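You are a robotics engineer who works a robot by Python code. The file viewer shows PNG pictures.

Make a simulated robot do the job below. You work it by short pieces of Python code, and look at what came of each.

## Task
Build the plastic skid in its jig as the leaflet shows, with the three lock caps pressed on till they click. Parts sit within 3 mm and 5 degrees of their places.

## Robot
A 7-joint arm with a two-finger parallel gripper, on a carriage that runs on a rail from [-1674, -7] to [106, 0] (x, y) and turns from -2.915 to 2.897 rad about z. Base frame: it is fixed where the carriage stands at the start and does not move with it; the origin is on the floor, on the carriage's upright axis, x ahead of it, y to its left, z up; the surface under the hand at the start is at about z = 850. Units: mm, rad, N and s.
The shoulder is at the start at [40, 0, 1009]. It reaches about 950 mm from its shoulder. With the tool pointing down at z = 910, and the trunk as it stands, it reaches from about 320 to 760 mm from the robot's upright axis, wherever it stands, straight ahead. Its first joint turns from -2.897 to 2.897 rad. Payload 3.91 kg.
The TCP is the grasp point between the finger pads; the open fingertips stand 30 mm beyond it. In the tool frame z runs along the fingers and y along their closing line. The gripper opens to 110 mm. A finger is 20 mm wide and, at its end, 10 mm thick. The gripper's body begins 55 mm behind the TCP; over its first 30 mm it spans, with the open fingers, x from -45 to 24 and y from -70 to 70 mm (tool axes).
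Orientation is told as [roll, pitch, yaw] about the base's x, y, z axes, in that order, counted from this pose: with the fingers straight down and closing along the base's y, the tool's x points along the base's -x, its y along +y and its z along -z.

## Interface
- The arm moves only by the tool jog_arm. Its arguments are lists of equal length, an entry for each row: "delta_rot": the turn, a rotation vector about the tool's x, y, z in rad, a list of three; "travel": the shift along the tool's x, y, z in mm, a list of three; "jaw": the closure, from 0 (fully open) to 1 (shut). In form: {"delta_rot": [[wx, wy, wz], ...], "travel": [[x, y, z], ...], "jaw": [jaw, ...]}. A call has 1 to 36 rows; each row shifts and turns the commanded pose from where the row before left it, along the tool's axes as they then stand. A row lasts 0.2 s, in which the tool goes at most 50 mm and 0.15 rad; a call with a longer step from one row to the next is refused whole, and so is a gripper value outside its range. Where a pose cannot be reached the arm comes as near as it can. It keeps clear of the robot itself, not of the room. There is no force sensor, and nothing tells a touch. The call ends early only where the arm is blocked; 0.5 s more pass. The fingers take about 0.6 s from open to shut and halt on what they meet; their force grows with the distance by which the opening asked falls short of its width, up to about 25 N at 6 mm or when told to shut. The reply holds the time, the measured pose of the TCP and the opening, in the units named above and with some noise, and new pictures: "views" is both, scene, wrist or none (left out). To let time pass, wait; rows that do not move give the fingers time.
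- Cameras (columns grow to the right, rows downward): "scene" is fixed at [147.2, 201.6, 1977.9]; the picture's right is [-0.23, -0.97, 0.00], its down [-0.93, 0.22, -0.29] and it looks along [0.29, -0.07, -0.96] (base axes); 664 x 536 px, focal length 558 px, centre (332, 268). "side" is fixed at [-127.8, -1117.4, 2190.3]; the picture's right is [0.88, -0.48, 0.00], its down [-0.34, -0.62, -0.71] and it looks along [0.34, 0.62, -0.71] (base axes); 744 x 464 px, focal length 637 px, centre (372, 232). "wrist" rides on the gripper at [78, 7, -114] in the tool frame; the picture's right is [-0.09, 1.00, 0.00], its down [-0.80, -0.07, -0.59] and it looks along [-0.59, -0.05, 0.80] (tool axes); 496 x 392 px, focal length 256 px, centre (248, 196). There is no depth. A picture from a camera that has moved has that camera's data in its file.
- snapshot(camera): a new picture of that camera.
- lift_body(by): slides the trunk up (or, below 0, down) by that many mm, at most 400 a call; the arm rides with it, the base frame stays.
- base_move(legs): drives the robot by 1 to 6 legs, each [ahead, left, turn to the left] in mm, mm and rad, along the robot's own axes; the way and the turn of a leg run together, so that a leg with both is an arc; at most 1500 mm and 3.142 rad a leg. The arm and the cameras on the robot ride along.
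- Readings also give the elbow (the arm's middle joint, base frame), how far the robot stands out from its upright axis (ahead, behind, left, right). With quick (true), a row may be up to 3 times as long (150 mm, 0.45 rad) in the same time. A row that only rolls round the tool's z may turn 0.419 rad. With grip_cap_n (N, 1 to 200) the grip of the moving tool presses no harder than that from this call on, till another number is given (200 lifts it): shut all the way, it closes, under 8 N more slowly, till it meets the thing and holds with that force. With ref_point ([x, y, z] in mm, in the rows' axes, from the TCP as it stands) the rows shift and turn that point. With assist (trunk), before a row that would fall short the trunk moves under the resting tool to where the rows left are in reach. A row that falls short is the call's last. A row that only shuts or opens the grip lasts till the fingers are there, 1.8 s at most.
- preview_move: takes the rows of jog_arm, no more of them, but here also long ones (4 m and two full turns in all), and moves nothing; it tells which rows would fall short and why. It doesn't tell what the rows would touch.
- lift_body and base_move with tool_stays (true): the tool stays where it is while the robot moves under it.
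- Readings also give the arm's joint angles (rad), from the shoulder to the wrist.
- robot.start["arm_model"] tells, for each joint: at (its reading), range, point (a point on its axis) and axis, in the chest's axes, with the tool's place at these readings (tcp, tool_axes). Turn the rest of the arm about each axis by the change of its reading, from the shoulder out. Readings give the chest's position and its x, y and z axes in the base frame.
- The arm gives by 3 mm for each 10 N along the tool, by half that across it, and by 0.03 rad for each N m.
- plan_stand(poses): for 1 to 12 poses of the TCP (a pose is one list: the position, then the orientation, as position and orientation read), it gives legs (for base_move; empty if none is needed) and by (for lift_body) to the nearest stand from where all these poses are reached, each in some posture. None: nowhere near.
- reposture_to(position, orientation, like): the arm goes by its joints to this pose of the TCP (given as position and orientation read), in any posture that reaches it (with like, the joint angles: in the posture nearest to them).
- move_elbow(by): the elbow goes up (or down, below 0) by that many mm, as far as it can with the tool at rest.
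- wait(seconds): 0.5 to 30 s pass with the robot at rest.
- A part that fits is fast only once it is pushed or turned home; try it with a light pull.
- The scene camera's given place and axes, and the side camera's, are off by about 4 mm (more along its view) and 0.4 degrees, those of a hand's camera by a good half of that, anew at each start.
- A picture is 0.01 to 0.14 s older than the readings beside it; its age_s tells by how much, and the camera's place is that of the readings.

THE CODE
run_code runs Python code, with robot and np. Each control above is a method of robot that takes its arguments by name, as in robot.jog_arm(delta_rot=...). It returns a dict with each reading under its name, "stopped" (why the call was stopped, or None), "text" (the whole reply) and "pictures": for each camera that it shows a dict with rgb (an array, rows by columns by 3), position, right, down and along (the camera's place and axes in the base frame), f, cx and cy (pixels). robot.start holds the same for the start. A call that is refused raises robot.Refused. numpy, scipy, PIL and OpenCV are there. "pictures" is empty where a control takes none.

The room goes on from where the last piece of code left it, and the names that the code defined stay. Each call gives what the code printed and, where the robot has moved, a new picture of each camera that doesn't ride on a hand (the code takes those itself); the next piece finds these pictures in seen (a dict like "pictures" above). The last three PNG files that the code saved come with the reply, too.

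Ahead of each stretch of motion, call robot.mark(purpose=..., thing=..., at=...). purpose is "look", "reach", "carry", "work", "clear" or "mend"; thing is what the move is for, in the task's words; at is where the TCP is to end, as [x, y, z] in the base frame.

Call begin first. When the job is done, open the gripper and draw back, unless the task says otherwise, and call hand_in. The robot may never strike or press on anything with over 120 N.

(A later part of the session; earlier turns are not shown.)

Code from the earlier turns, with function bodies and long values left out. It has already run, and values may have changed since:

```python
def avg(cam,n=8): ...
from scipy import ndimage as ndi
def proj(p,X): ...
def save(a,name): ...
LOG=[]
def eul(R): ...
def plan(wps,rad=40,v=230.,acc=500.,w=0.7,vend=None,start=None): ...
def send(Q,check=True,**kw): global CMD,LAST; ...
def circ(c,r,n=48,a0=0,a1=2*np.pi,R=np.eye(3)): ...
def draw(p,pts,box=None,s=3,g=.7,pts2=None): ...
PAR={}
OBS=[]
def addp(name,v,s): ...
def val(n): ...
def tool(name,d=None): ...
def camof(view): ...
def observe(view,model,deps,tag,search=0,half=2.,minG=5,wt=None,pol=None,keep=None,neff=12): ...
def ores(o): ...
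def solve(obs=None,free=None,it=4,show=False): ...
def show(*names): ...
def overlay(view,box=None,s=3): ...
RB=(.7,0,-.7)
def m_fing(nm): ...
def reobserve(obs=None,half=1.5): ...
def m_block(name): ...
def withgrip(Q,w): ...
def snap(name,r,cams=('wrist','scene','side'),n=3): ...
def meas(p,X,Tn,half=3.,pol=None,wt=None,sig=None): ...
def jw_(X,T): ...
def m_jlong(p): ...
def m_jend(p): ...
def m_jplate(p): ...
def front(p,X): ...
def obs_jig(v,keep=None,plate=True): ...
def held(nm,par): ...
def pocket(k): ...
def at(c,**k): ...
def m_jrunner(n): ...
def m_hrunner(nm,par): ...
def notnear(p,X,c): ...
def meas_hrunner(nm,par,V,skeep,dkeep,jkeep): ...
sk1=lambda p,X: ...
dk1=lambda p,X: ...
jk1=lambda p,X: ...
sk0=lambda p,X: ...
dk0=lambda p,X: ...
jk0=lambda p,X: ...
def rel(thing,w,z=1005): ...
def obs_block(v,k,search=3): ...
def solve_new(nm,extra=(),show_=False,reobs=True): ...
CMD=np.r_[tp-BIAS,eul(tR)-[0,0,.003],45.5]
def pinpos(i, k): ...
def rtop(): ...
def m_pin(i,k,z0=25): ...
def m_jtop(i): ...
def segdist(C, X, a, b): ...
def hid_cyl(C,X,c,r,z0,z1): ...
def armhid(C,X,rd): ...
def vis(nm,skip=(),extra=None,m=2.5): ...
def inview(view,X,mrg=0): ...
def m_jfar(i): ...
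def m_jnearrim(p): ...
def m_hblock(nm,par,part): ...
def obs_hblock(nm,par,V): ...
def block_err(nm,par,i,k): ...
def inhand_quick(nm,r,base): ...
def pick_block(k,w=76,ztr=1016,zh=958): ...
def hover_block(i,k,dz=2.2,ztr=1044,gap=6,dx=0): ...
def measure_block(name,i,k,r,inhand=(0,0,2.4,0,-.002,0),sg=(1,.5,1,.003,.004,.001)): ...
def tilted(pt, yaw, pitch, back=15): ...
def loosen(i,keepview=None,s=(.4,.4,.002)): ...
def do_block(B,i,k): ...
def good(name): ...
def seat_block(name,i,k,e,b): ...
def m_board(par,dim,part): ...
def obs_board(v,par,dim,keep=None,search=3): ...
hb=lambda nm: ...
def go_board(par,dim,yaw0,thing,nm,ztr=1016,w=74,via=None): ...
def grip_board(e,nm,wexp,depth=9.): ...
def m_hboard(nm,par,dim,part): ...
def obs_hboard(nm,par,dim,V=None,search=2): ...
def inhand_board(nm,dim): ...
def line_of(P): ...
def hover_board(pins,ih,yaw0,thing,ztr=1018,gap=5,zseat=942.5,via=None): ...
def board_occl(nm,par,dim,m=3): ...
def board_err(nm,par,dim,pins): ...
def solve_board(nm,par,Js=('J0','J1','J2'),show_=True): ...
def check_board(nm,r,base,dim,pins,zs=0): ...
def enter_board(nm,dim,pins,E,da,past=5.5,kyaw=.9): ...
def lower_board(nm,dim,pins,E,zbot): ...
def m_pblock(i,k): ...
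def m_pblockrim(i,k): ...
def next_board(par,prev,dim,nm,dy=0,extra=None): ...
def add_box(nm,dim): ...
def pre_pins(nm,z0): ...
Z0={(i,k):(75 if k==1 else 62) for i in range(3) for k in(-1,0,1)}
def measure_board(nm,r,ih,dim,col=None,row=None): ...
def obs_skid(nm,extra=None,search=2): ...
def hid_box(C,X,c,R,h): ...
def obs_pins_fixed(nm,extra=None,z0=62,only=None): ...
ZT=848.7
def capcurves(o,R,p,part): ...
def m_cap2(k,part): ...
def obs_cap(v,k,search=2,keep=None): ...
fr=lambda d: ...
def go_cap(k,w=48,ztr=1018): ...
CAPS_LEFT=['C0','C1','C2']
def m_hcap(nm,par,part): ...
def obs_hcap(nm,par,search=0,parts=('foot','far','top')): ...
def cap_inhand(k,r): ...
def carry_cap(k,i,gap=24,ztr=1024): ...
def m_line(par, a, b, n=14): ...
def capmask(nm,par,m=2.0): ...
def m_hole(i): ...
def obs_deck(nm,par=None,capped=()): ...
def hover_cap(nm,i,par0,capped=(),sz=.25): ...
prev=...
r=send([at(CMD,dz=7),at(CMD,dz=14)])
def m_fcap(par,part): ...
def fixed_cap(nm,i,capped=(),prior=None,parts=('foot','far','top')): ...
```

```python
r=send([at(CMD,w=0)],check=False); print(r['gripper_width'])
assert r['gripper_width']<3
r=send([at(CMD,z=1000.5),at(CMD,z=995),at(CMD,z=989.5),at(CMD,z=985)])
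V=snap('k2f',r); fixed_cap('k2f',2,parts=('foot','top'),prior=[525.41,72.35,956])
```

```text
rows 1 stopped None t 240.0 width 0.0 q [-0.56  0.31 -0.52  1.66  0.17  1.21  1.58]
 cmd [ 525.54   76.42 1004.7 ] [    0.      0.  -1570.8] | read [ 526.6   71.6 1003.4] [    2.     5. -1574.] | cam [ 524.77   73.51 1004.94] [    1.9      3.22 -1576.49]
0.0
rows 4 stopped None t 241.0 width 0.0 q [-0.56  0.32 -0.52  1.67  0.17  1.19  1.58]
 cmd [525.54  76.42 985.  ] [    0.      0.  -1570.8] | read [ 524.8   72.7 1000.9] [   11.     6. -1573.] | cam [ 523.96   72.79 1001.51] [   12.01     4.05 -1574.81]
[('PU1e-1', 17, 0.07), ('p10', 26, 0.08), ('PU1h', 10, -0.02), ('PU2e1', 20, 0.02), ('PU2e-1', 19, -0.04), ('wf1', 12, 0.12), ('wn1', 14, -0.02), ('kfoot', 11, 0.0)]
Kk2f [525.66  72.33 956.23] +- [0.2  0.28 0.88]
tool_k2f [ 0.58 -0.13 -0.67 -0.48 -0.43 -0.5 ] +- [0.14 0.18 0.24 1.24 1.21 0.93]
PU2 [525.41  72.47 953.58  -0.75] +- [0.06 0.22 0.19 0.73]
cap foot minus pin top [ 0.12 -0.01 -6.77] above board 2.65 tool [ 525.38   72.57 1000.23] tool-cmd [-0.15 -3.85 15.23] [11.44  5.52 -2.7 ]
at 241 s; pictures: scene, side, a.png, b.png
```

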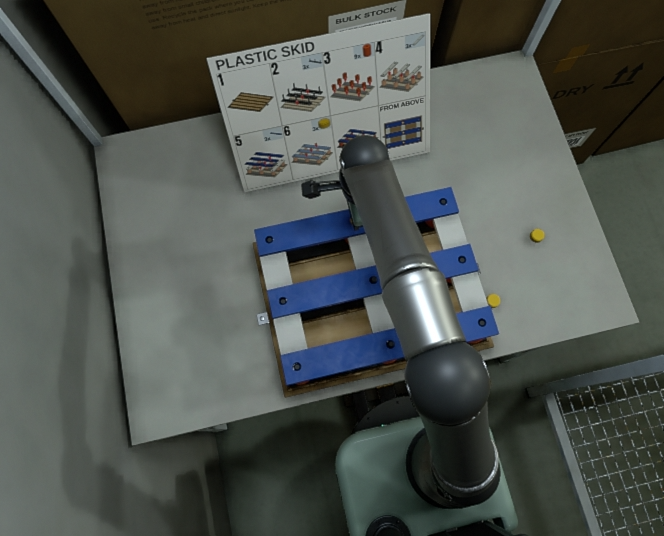

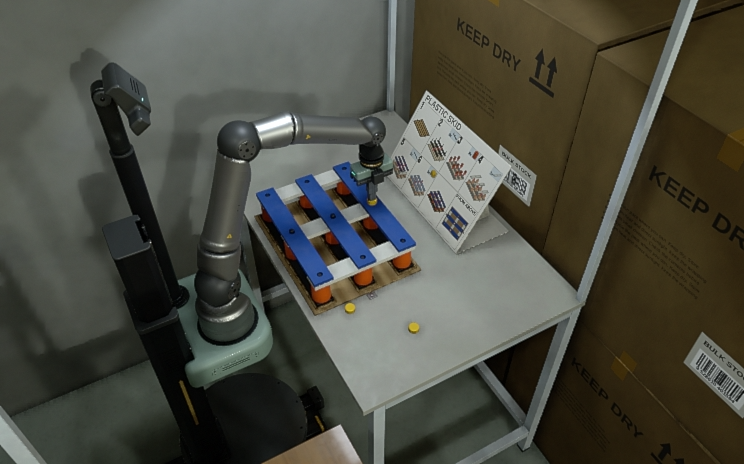

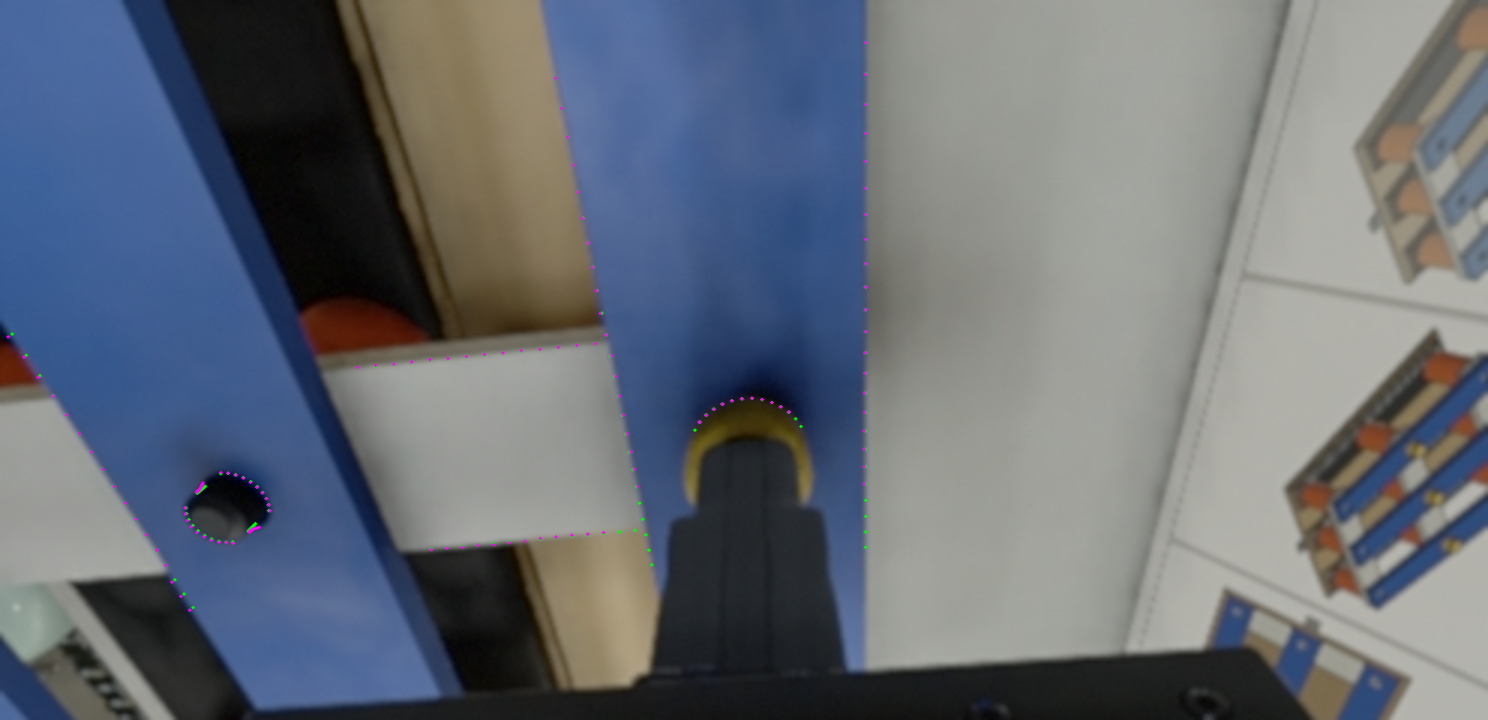

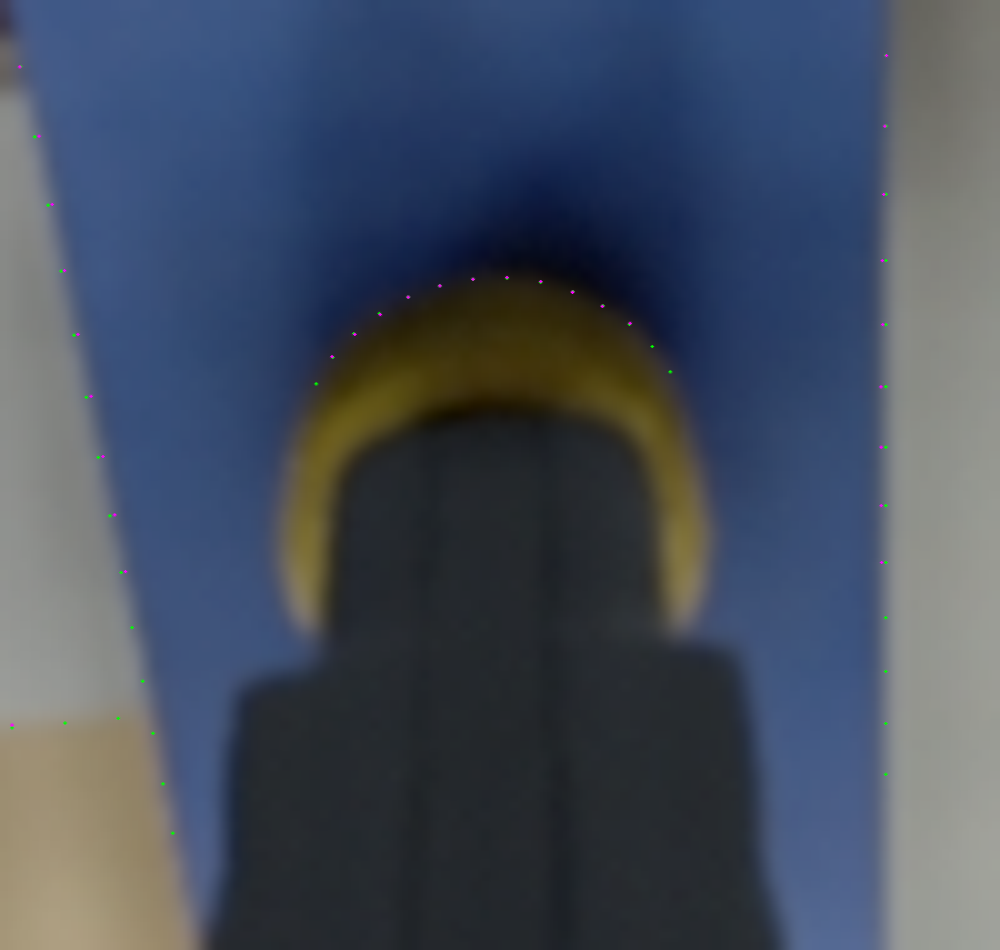

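```python
Z0[(2,0)]=200
robot.mark(purpose='clear',thing='yellow lock cap',at=[525.5,72.3,1004.])
r=send([at(CMD,z=995),at(CMD,z=1005)])
e=go_cap('C2')
```

```text
rows 2 stopped None t 241.8 width 0.0 q [-0.56  0.31 -0.52  1.66  0.17  1.21  1.58]
 cmd [ 525.54   76.42 1005.  ] [    0.      0.  -1570.8] | read [ 524.5   72.1 1006.6] [    0.     4. -1575.] | cam [ 524.78   73.71 1005.82] [    2.16     3.35 -1574.21]
rows 14 stopped None t 245.1 width 48.2 q [ 0.13  0.49 -0.68  1.76  0.36  1.02  0.63]
 cmd [ 442.82 -301.18  908.07] [    0.      0.  -1570.8] | read [ 442.7 -304.9  906. ] [    2.     6. -1575.] | cam [ 440.65 -303.14  907.61] [    0.5      3.68 -1576.03]
elbow [239.8, -50.4, 1268.2]
wrist C2h C2foot 14 med 0.12 | wrist C2h C2far 20 med 0.09 | wrist C2h C2top 14 med 0.07 | 
hand minus cap foot [-0.36  0.22 56.97] tool-cmd [-0.66 -3.28 -2.4 ] [ 1.9   5.98 -4.2 ]
at 245 s; pictures: scene, side, a.png
```

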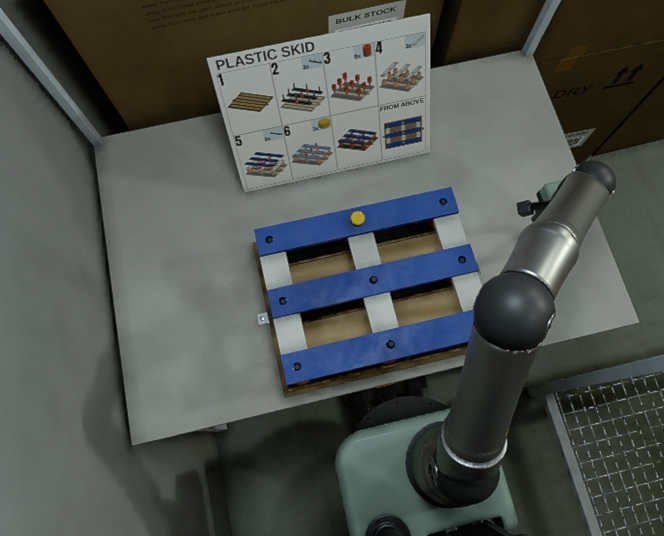

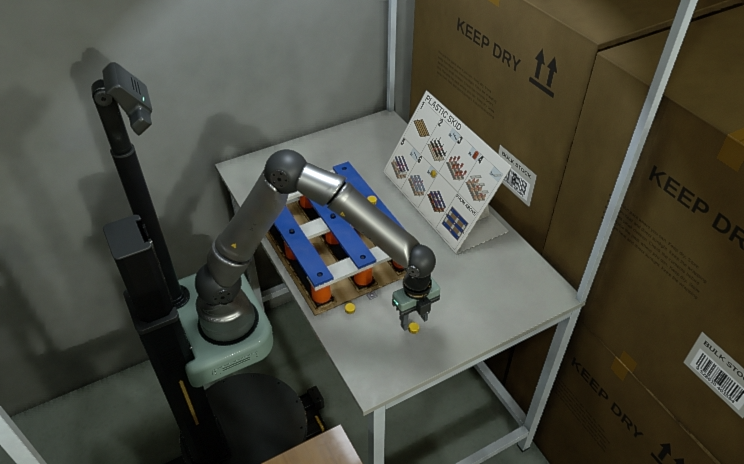

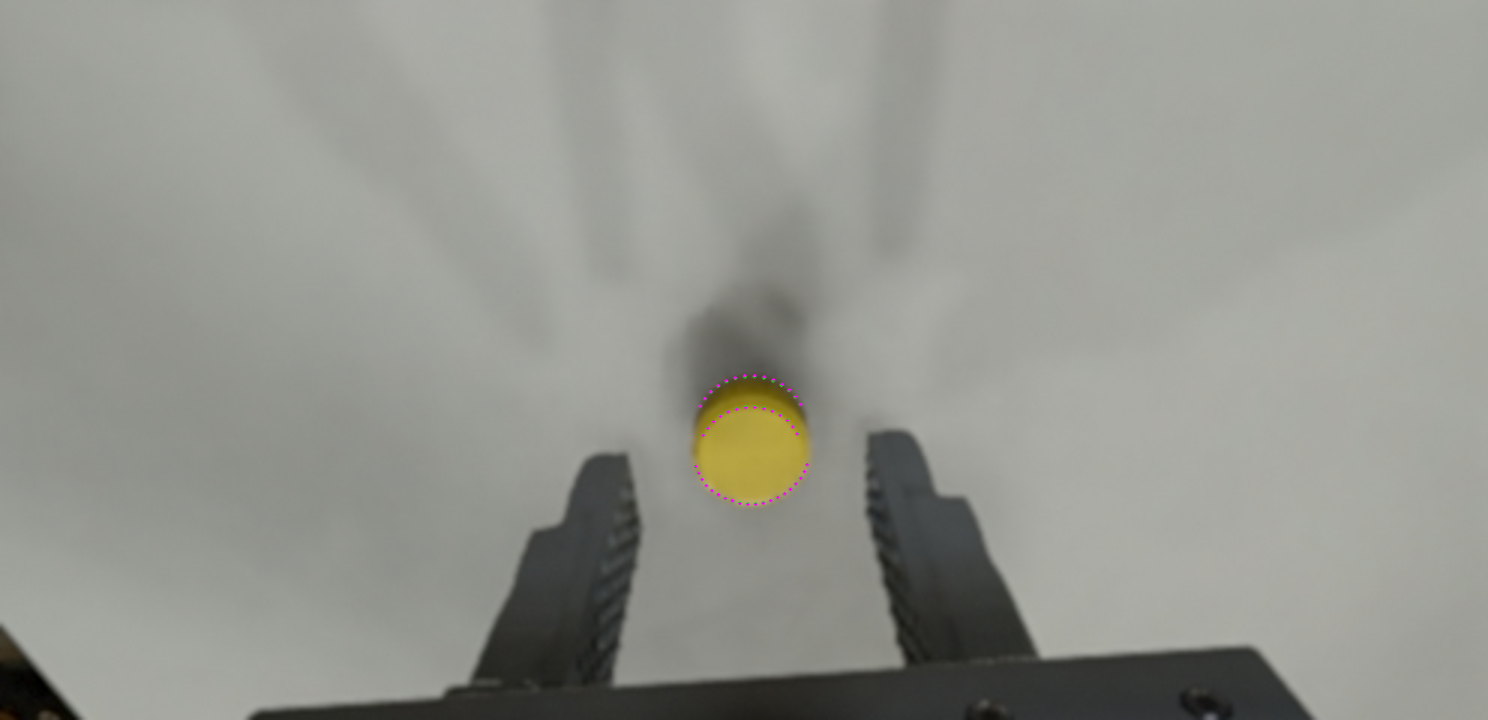

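```python
def down_cap(k,e):
    r=send(plan([at(CMD,dx=-e[0]-.1,dy=-e[1],dz=34.3-e[2],w=42)],v=90,vend=(6,30))); assert not r['stopped']
    nm=k+'d'; V=snap(nm,r); PAR['tool_'+nm]['s']=np.array([1,1,.8,.0013,.0013,.0013])
    for kk in CAPS_LEFT:
        if inview(('wrist',nm),np.r_[val(kk),ZT+7]): obs_cap(('wrist',nm),kk,3)
    solve_new(nm,show_=True); tp,tR=tool(nm); e=tp-np.r_[val(k),ZT]; print('hand minus cap foot',e,'tool-cmd',tp-CMD[:3],(eul(tR)-CMD[3:6])*1000)
    return e
e=down_cap('C2',e)
assert np.hypot(*e[:2])<2 and 33<e[2]<35.8
r=send([at(CMD,w=17)],check=False)
cap_inhand('C2',r)
```

```text
rows 3 stopped None t 246.4 width 42.3 q [ 0.15  0.52 -0.66  1.78  0.38  0.97  0.61]
 cmd [ 443.08 -301.4   885.4 ] [    0.      0.  -1570.8] | read [ 441.8 -303.7  884.3] [    2.     4. -1575.] | cam [ 441.88 -304.33  883.76] [    2.4      2.91 -1575.82]
wrist C2d C2foot 14 med 0.12 | wrist C2d C2far 20 med 0.17 | wrist C2d C2top 14 med 0.09 | 
hand minus cap foot [ 0.32  0.88 34.68] tool-cmd [-0.25 -2.4  -2.02] [ 2.02  3.98 -4.2 ]
rows 1 stopped None t 247.0 width 27.3 q [ 0.15  0.52 -0.66  1.78  0.38  0.97  0.61]
 cmd [ 443.08 -301.4   885.4 ] [    0.      0.  -1570.8] | read [ 441.8 -303.7  884.3] [    2.     4. -1575.] | cam [ 441.8  -304.33  883.76] [    2.49     2.91 -1575.79]
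wrist C2c hfoot 11 med 0.08 | wrist C2c hfar 13 med 0.14 | wrist C2c htop 12 med 0.06 | 
hC2 [-0.96  0.02 34.56  0.27  0.08 -0.  ] +- [0.19 0.11 0.24 5.59 5.67 1.  ]
tool_C2c [0. 0. 0. 0. 0. 0.] +- [1.  1.  0.8 1.3 1.3 1.3]
cap foot [ 441.89 -304.52  849.73] was [ 442.52 -304.68] 848.7
at 247 s; pictures: scene, side, a.png
```

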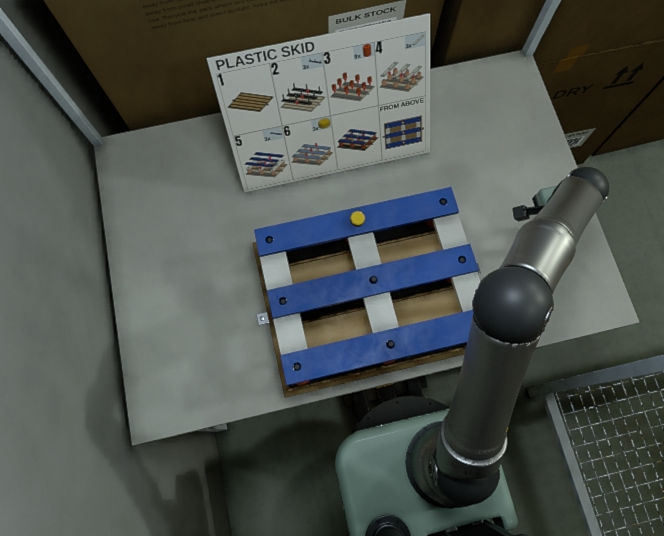

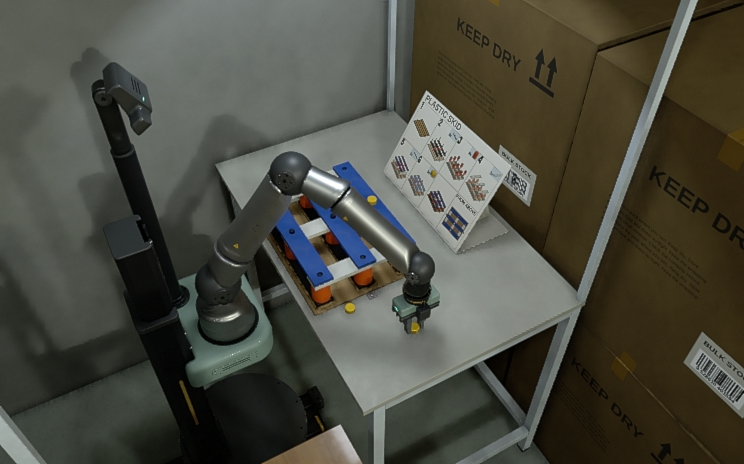

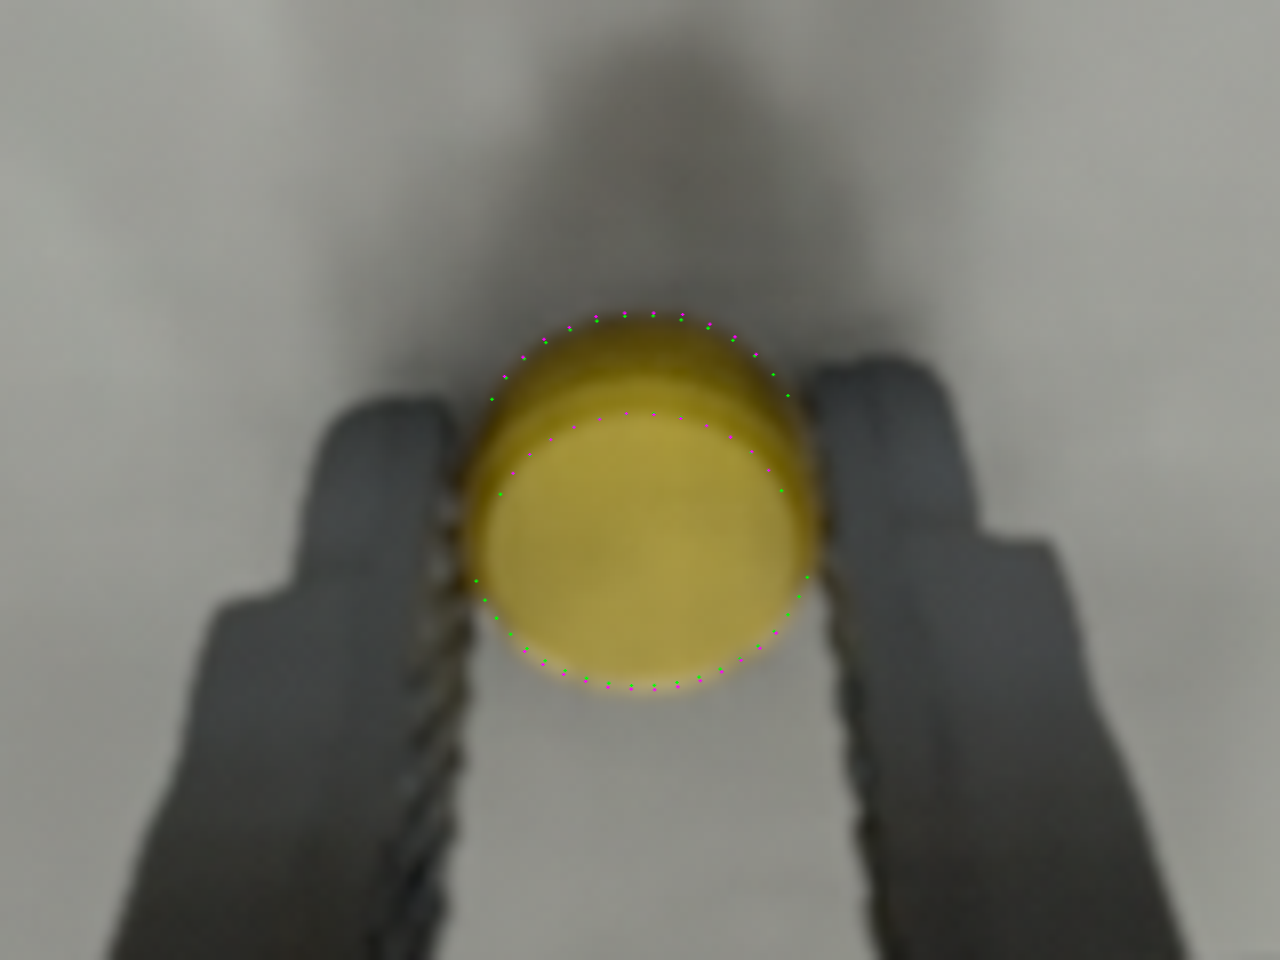

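```python
r=carry_cap('C2',1,gap=4.5,ztr=1024); assert not r['stopped']
V=snap('k1',r); d=hover_cap('k1',1,'hC2',capped=(2,))
```

```text
rows 14 stopped None t 250.2 width 27.3 q [-0.52 -0.03 -0.32  2.05 -0.01  1.12  1.78]
 cmd [ 400.98   75.27 1003.56] [    0.      0.  -1570.8] | read [ 400.6   72.1 1002.9] [    0.     4. -1575.] | cam [ 400.2    73.58 1003.95] [    1.8      0.46 -1574.69]
[('PU0e-1', 17, -0.12), ('p00', 26, 0.09), ('PU0h', 10, 0.14), ('PU1e1', 16, 0.03), ('PU1e-1', 15, -0.01), ('PU2e1', 12, -0.01), ('wf0', 8, 0.03), ('wn0', 14, -0.03), ('wf1', 10, 0.17), ('wn1', 14, 0.01), ('hfoot', 11, 0.35), ('hfar', 13, 0.13), ('htop', 12, -0.07)]
hk1 [-0.8   0.04 34.42  0.49  0.49  0.  ] +- [0.18 0.13 0.24 9.21 5.64 1.  ]
tool_k1 [-0.25  0.16 -1.14 -0.76  0.35  1.76] +- [0.19 0.15 0.19 1.2  1.07 0.85]
J1 [400.68  70.82   4.79] +- [0.06 0.05 2.5 ]
PU1 [401.55  71.24 953.63   6.84] +- [0.16 0.12 0.18 1.36]
PW [401.03  71.06 942.37   5.84] +- [0.4  0.12 0.22 1.  ]
cap foot minus pin top [-0.31  0.75  4.33] above board 13.7 tilt [ 0.83 -3.73] tool-cmd [-0.63 -3.01 -1.81] [-0.35  3.23 -2.44]
at 250 s; pictures: scene, side, a.png, b.png
```

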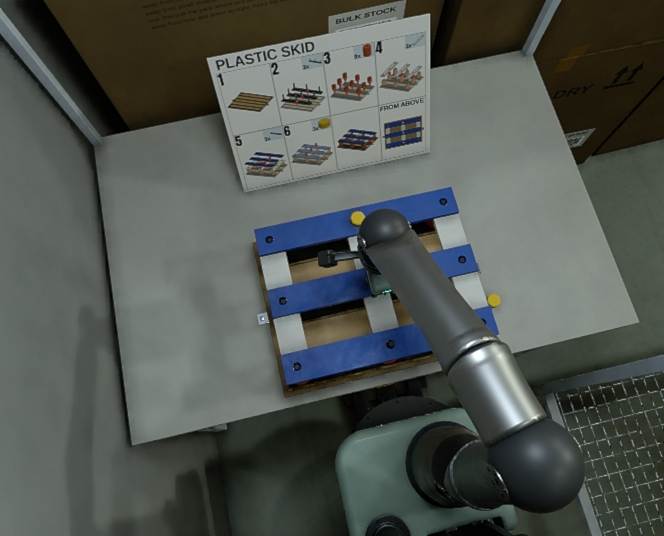

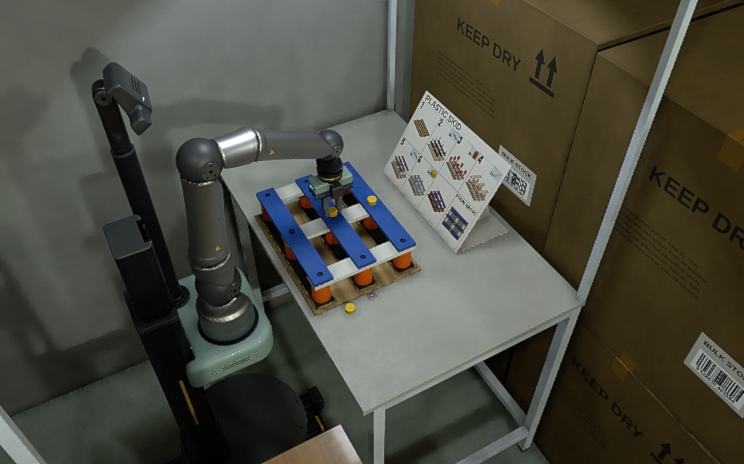

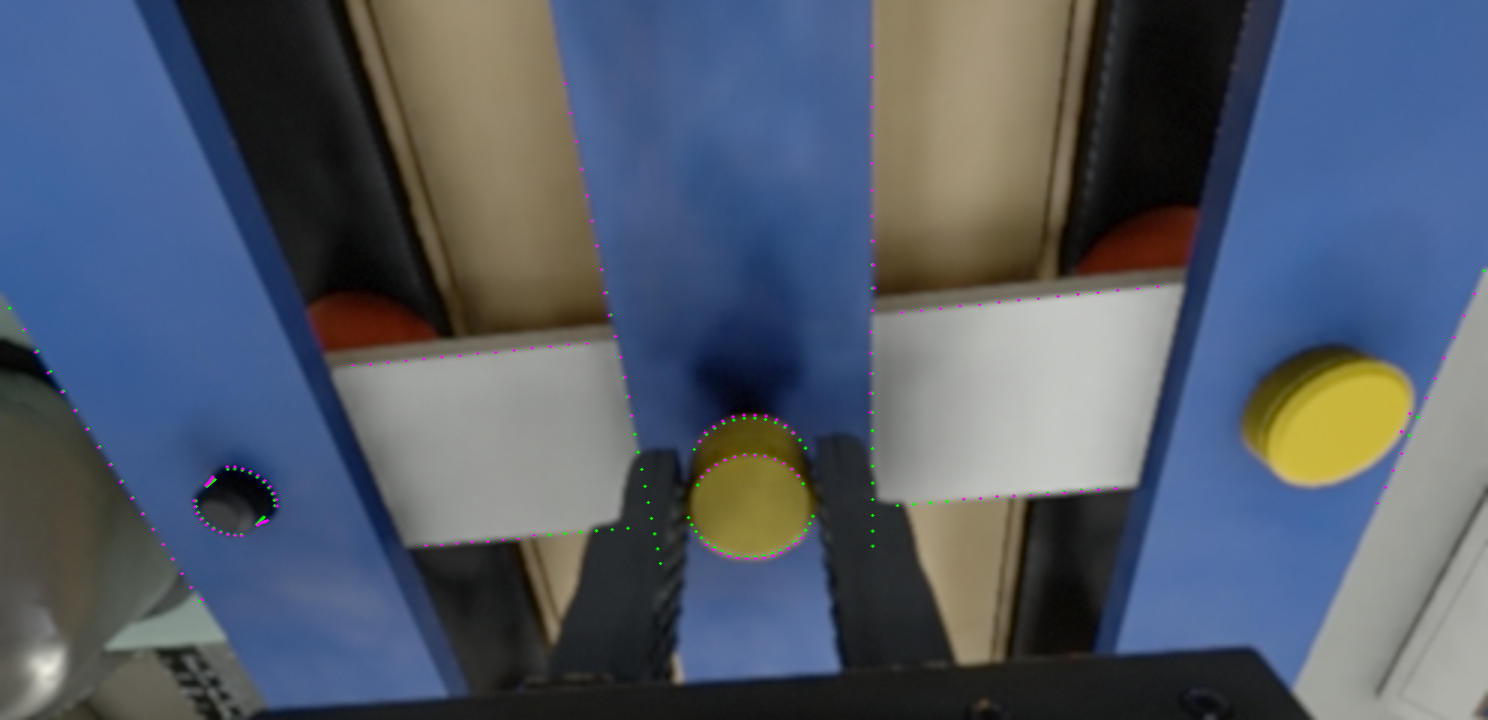

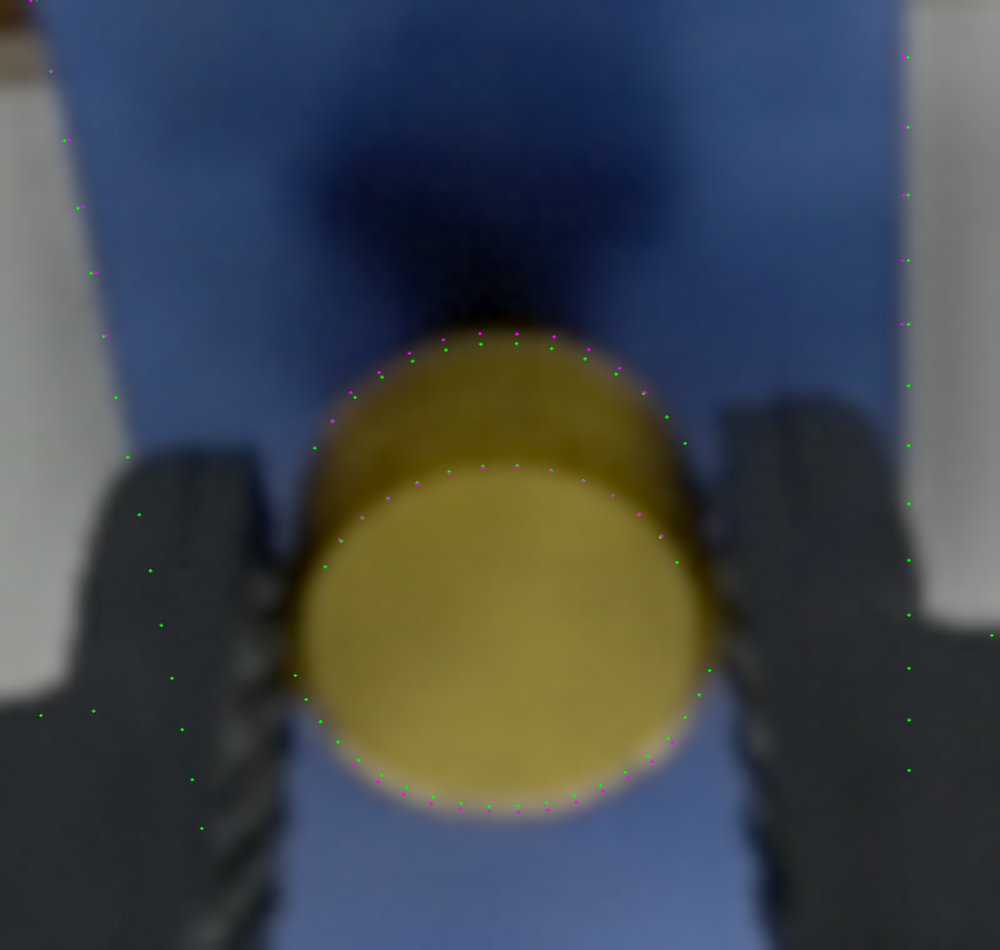

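```python
def cap_z(nm,name,xy):
    addp(name,[xy[0],xy[1],956.],[.15,.3,3.]); v=('wrist',nm)
    for it in range(3):
        for part in('foot','far','top'): observe(v,m_fcap(name,part),[name,'kdim'],name+part,half=2.5 if part!='top' else 1.8,minG=3 if part=='top' else 6,neff=4,wt=RB if part!='top' else None)
        solve([o for o in OBS if name in o['deps']],lambda d:d==name or d.startswith('bias'))
    show(name); print([(o['key'][2],int(o['ok'].sum()),round(float(np.median(ores(o))),2)) for o in OBS if name in o['deps']])
cap_z('k1','KF2',(525.41,72.3))
save(overlay(('wrist','k1'),(396,95,496,185),10),'a.png')
save(draw(camof(('wrist','k1')),None,(396,95,496,185),10),'b.png')
```

```text
KF2 [525274.25     71.55    955.49] +- [141.26   0.12   0.24]
[('KF2foot', 14, -0.02), ('KF2far', 20, 0.04), ('KF2top', 13, 0.05)]
at 250 s; pictures: a.png, b.png
```

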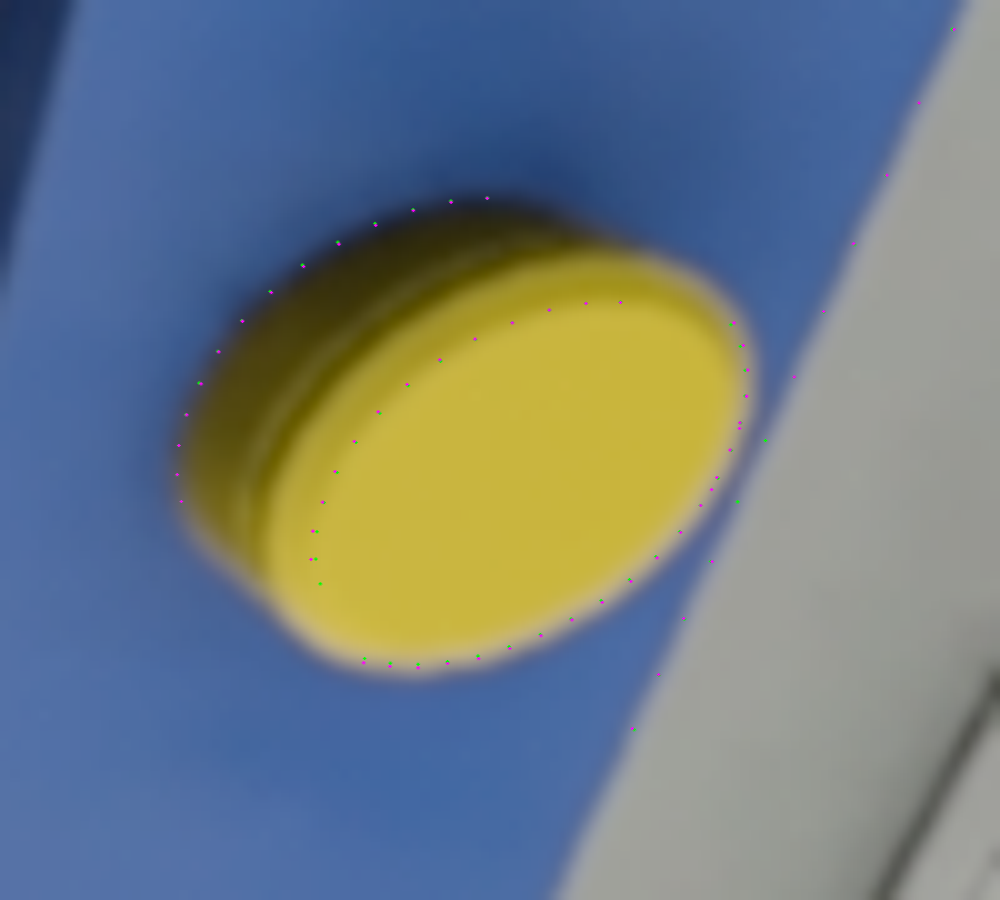

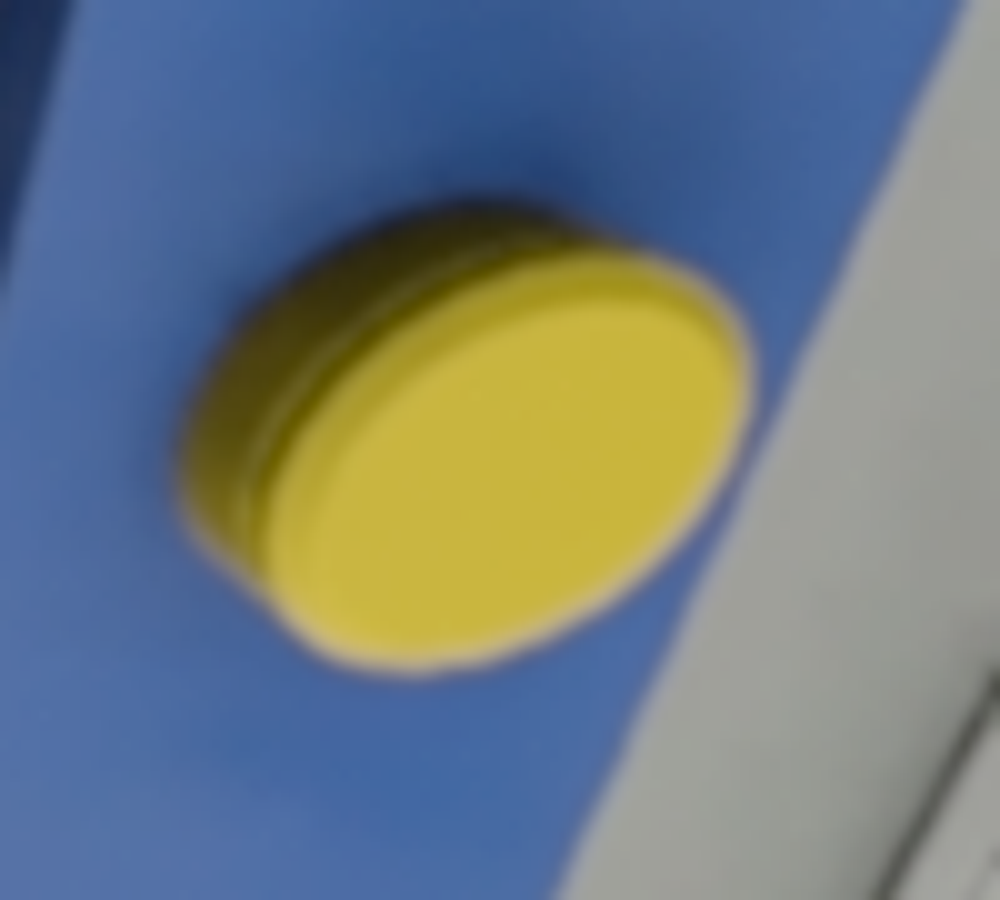

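```python
p=camof(('wrist','k1')); o=val('KF2'); cam=np.array(p['position'])-o; a=np.arctan2(cam[1],cam[0])
pw=avg('wrist',12); im=pw['rgb']
hs=np.arange(-4,17,.25); prof=[]
for h in hs:
    X,_=circ(o+[0,0,h],13.66,15,a-.7,a+.7); u=proj(p,X)
    prof.append([ndi.map_coordinates(im[...,c],[u[:,1]-.5,u[:,0]-.5],order=3).mean() for c in range(3)])
prof=np.array(prof)
for h,q in zip(hs[::2],prof[::2]): print(h,np.round(q,0))
pts=np.vstack([proj(p,circ(o+[0,0,h],13.66,9,a-1.3,a+1.3)[0]) for h in(0,8,10)])
q=dict(p); q['rgb']=im
save(draw(q,pts,(406,105,480,170),14),'a.png')
```

```text
-4.0 [ 32.  57. 108.]
-3.5 [ 31.  55. 105.]
-3.0 [ 30.  54. 103.]
-2.5 [ 30.  52. 100.]
-2.0 [30. 50. 95.]
-1.5 [29. 47. 87.]
-1.0 [29. 43. 77.]
-0.5 [28. 38. 65.]
0.0 [28. 34. 52.]
0.5 [29. 31. 39.]
1.0 [31. 30. 28.]
1.5 [33. 29. 19.]
2.0 [35. 30. 13.]
2.5 [37. 31.  9.]
3.0 [38. 32.  7.]
3.5 [39. 33.  5.]
4.0 [40. 34.  5.]
4.5 [41. 34.  4.]
5.0 [41. 35.  4.]
5.5 [42. 36.  3.]
6.0 [43. 37.  3.]
6.5 [46. 39.  3.]
7.0 [51. 43.  5.]
7.5 [57. 49.  8.]
8.0 [63. 55. 11.]
8.5 [66. 57. 11.]
9.0 [65. 56.  6.]
9.5 [64. 54.  1.]
10.0 [69. 58. -0.]
10.5 [83. 70.  3.]
11.0 [102.  87.  11.]
11.5 [121. 105.  19.]
12.0 [135. 118.  24.]
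12.5 [144. 125.  25.]
13.0 [147. 128.  24.]
13.5 [149. 128.  22.]
14.0 [150. 129.  20.]
14.5 [153. 132.  21.]
15.0 [159. 137.  24.]
15.5 [167. 144.  29.]
16.0 [174. 151.  33.]
16.5 [180. 156.  36.]
at 250 s; pictures: a.png
```

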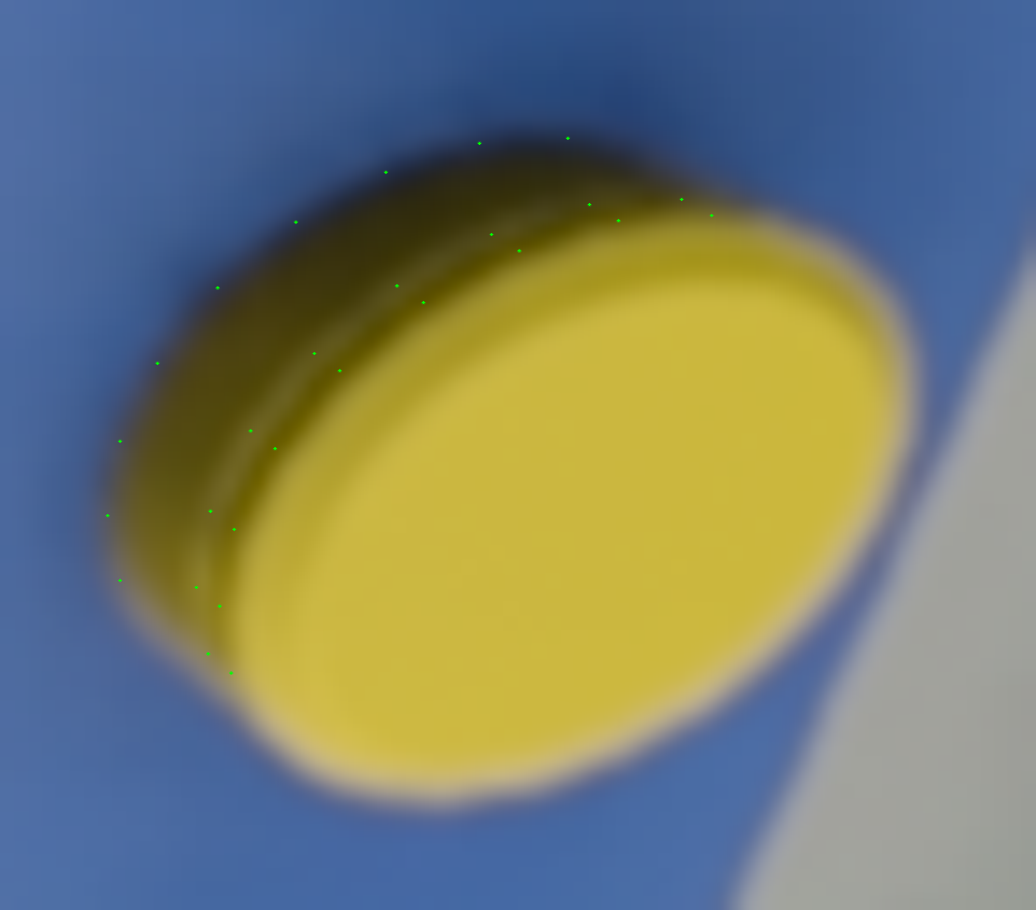

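```python
r=send([at(CMD,dx=.4,dy=-.7,dz=-2),at(CMD,dx=.4,dy=-.8,dz=-5.5),at(CMD,dx=.4,dy=-.8,dz=-9),at(CMD,dx=.4,dy=-.8,dz=-12.7)])
V=snap('k1b',r); d=hover_cap('k1b',1,'hk1',capped=(2,))
```

```text
rows 4 stopped None t 251.4 width 27.3 q [-0.51 -0.02 -0.32  2.07 -0.    1.08  1.77]
 cmd [401.38  74.47 990.86] [    0.      0.  -1570.8] | read [401.4  71.8 991.2] [    2.     4. -1575.] | cam [400.47  71.55 992.27] [    0.71     2.84 -1574.75]
[('PU0e-1', 14, -0.07), ('p00', 26, 0.06), ('PU0h', 10, 0.14), ('PU1e1', 15, 0.02), ('PU1e-1', 15, 0.01), ('PU2e1', 8, -0.08), ('wf0', 8, 0.09), ('wn0', 14, -0.02), ('wf1', 10, 0.08), ('wn1', 14, 0.0), ('hfoot', 9, 0.15), ('hfar', 13, 0.12), ('htop', 12, -0.01)]
hk1b [-0.82  0.04 34.28  2.44  0.64  0.  ] +- [0.18 0.12 0.24 9.08 5.63 1.  ]
tool_k1b [-0.51 -0.48 -0.58 -0.79  0.59  1.6 ] +- [0.13 0.12 0.14 1.21 0.92 0.72]
J1 [400.69  70.82   4.79] +- [0.06 0.05 2.5 ]
PU1 [401.52  71.22 953.6    6.24] +- [0.1  0.09 0.12 1.12]
PW [401.03  71.07 942.41   5.71] +- [0.4  0.11 0.21 0.73]
cap foot minus pin top [ 0.3  -0.2  -6.66] above board 2.74 tilt [ 1.02 -3.86] tool-cmd [-0.49 -3.15 -0.24] [ 1.41  3.21 -2.6 ]
at 251 s; pictures: scene, side, a.png, b.png
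```

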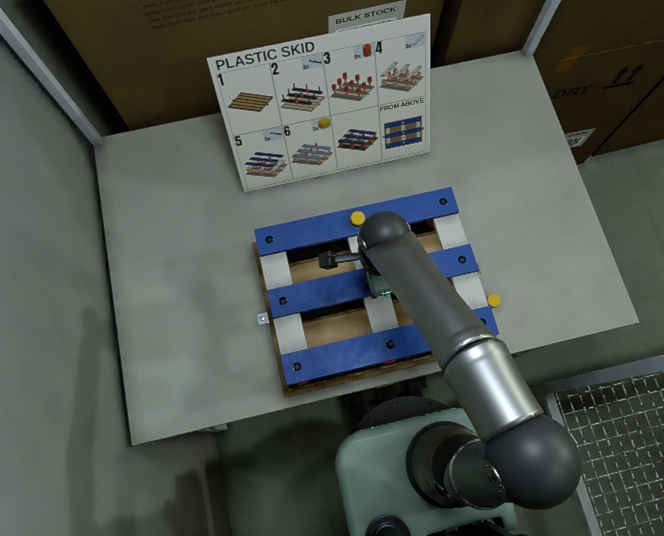

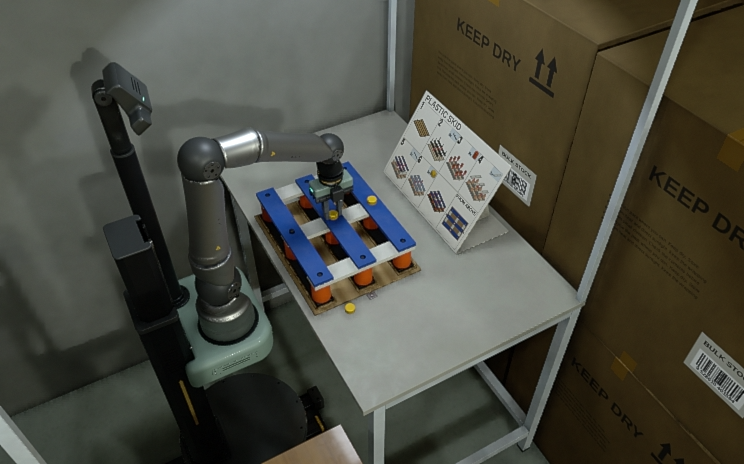

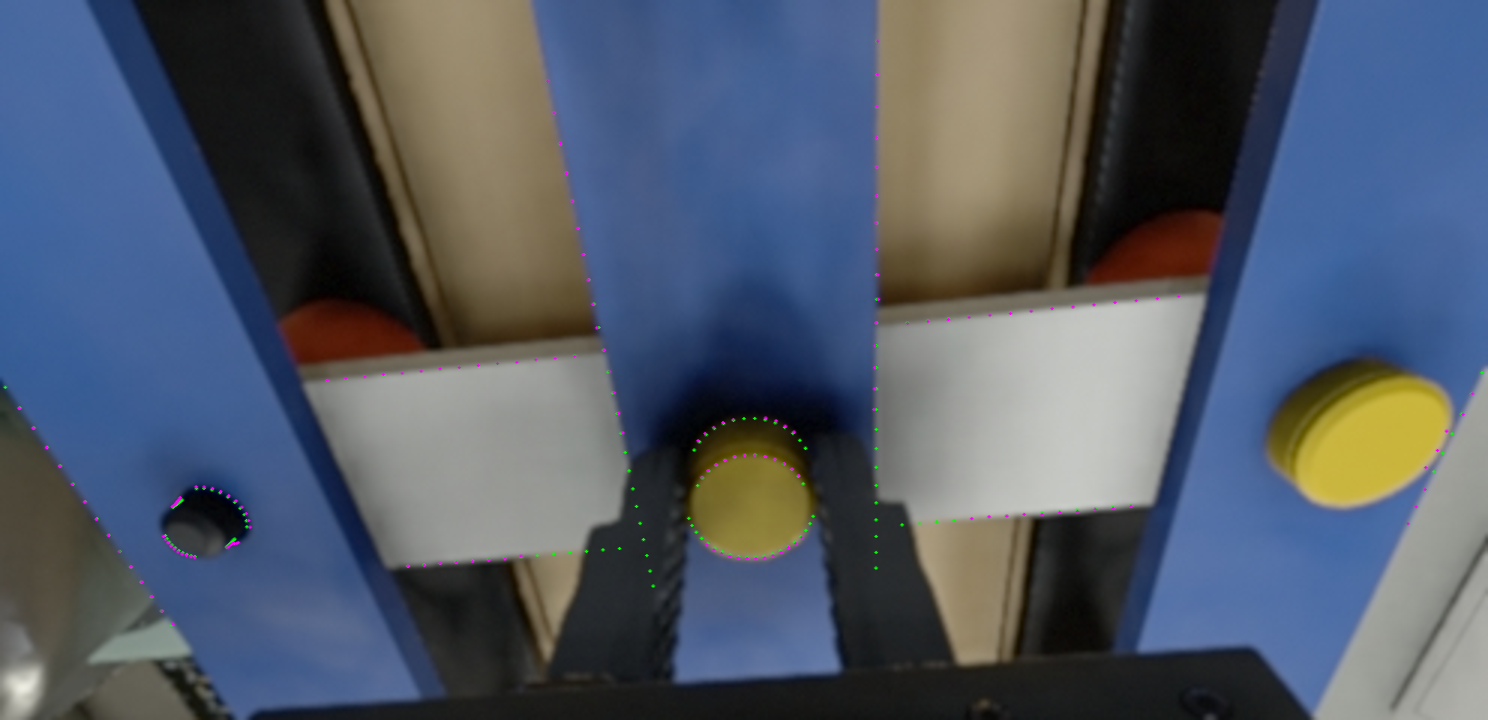

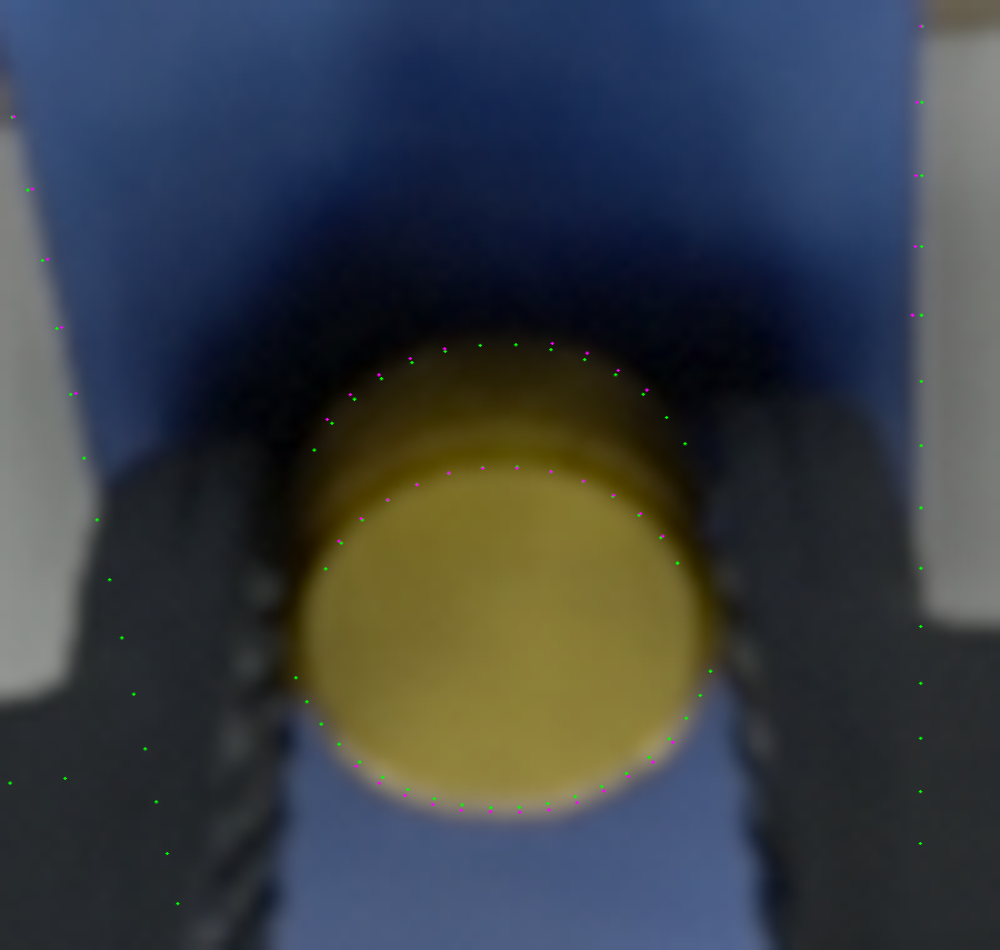

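```python
robot.mark(purpose='work',thing='yellow lock cap',at=[401.0,71.0,987.0])
r=send([at(CMD,dz=-3.3),at(CMD,dz=-6.6),at(CMD,dz=-9.6)])
V=snap('k1c',r); d=hover_cap('k1c',1,'hk1b',capped=(2,),sz=1.5)
```

```text
rows 3 stopped None t 252.5 width 27.3 q [-0.51 -0.01 -0.32  2.08  0.    1.07  1.76]
 cmd [401.38  74.47 981.26] [    0.      0.  -1570.8] | read [399.8  71.3 987.5] [    1.     5. -1572.] | cam [398.72  73.01 988.32] [    0.95     3.49 -1573.19]
[('PU0e-1', 13, -0.07), ('p00', 26, 0.06), ('PU0h', 10, 0.1), ('PU1e1', 15, 0.01), ('PU1e-1', 14, 0.01), ('PU2e1', 7, -0.07), ('wf0', 8, 0.0), ('wn0', 14, -0.02), ('wf1', 10, 0.05), ('wn1', 14, 0.01), ('hfoot', 9, 0.11), ('hfar', 13, 0.1), ('htop', 12, 0.04)]
hk1c [-0.59 -0.01 31.08  4.36 -0.23 -0.  ] +- [0.36 0.13 0.66 9.17 5.63 1.  ]
tool_k1c [ 0.91  0.11 -0.61 -0.37 -0.37  0.82] +- [0.12 0.11 0.13 1.22 0.87 0.68]
J1 [400.69  70.82   4.79] +- [0.06 0.05 2.5 ]
PU1 [401.51  71.22 953.59   6.11] +- [0.08 0.09 0.11 0.99]
PW [401.03  71.08 942.46   5.67] +- [0.4  0.1  0.2  0.62]
cap foot minus pin top [ 0.06  0.14 -7.19] above board 2.21 tilt [ 2.99 -4.4 ] tool-cmd [-0.67 -3.06  5.62] [ 1.37  4.63 -0.38]
at 252 s; pictures: scene, side, a.png, b.png
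```

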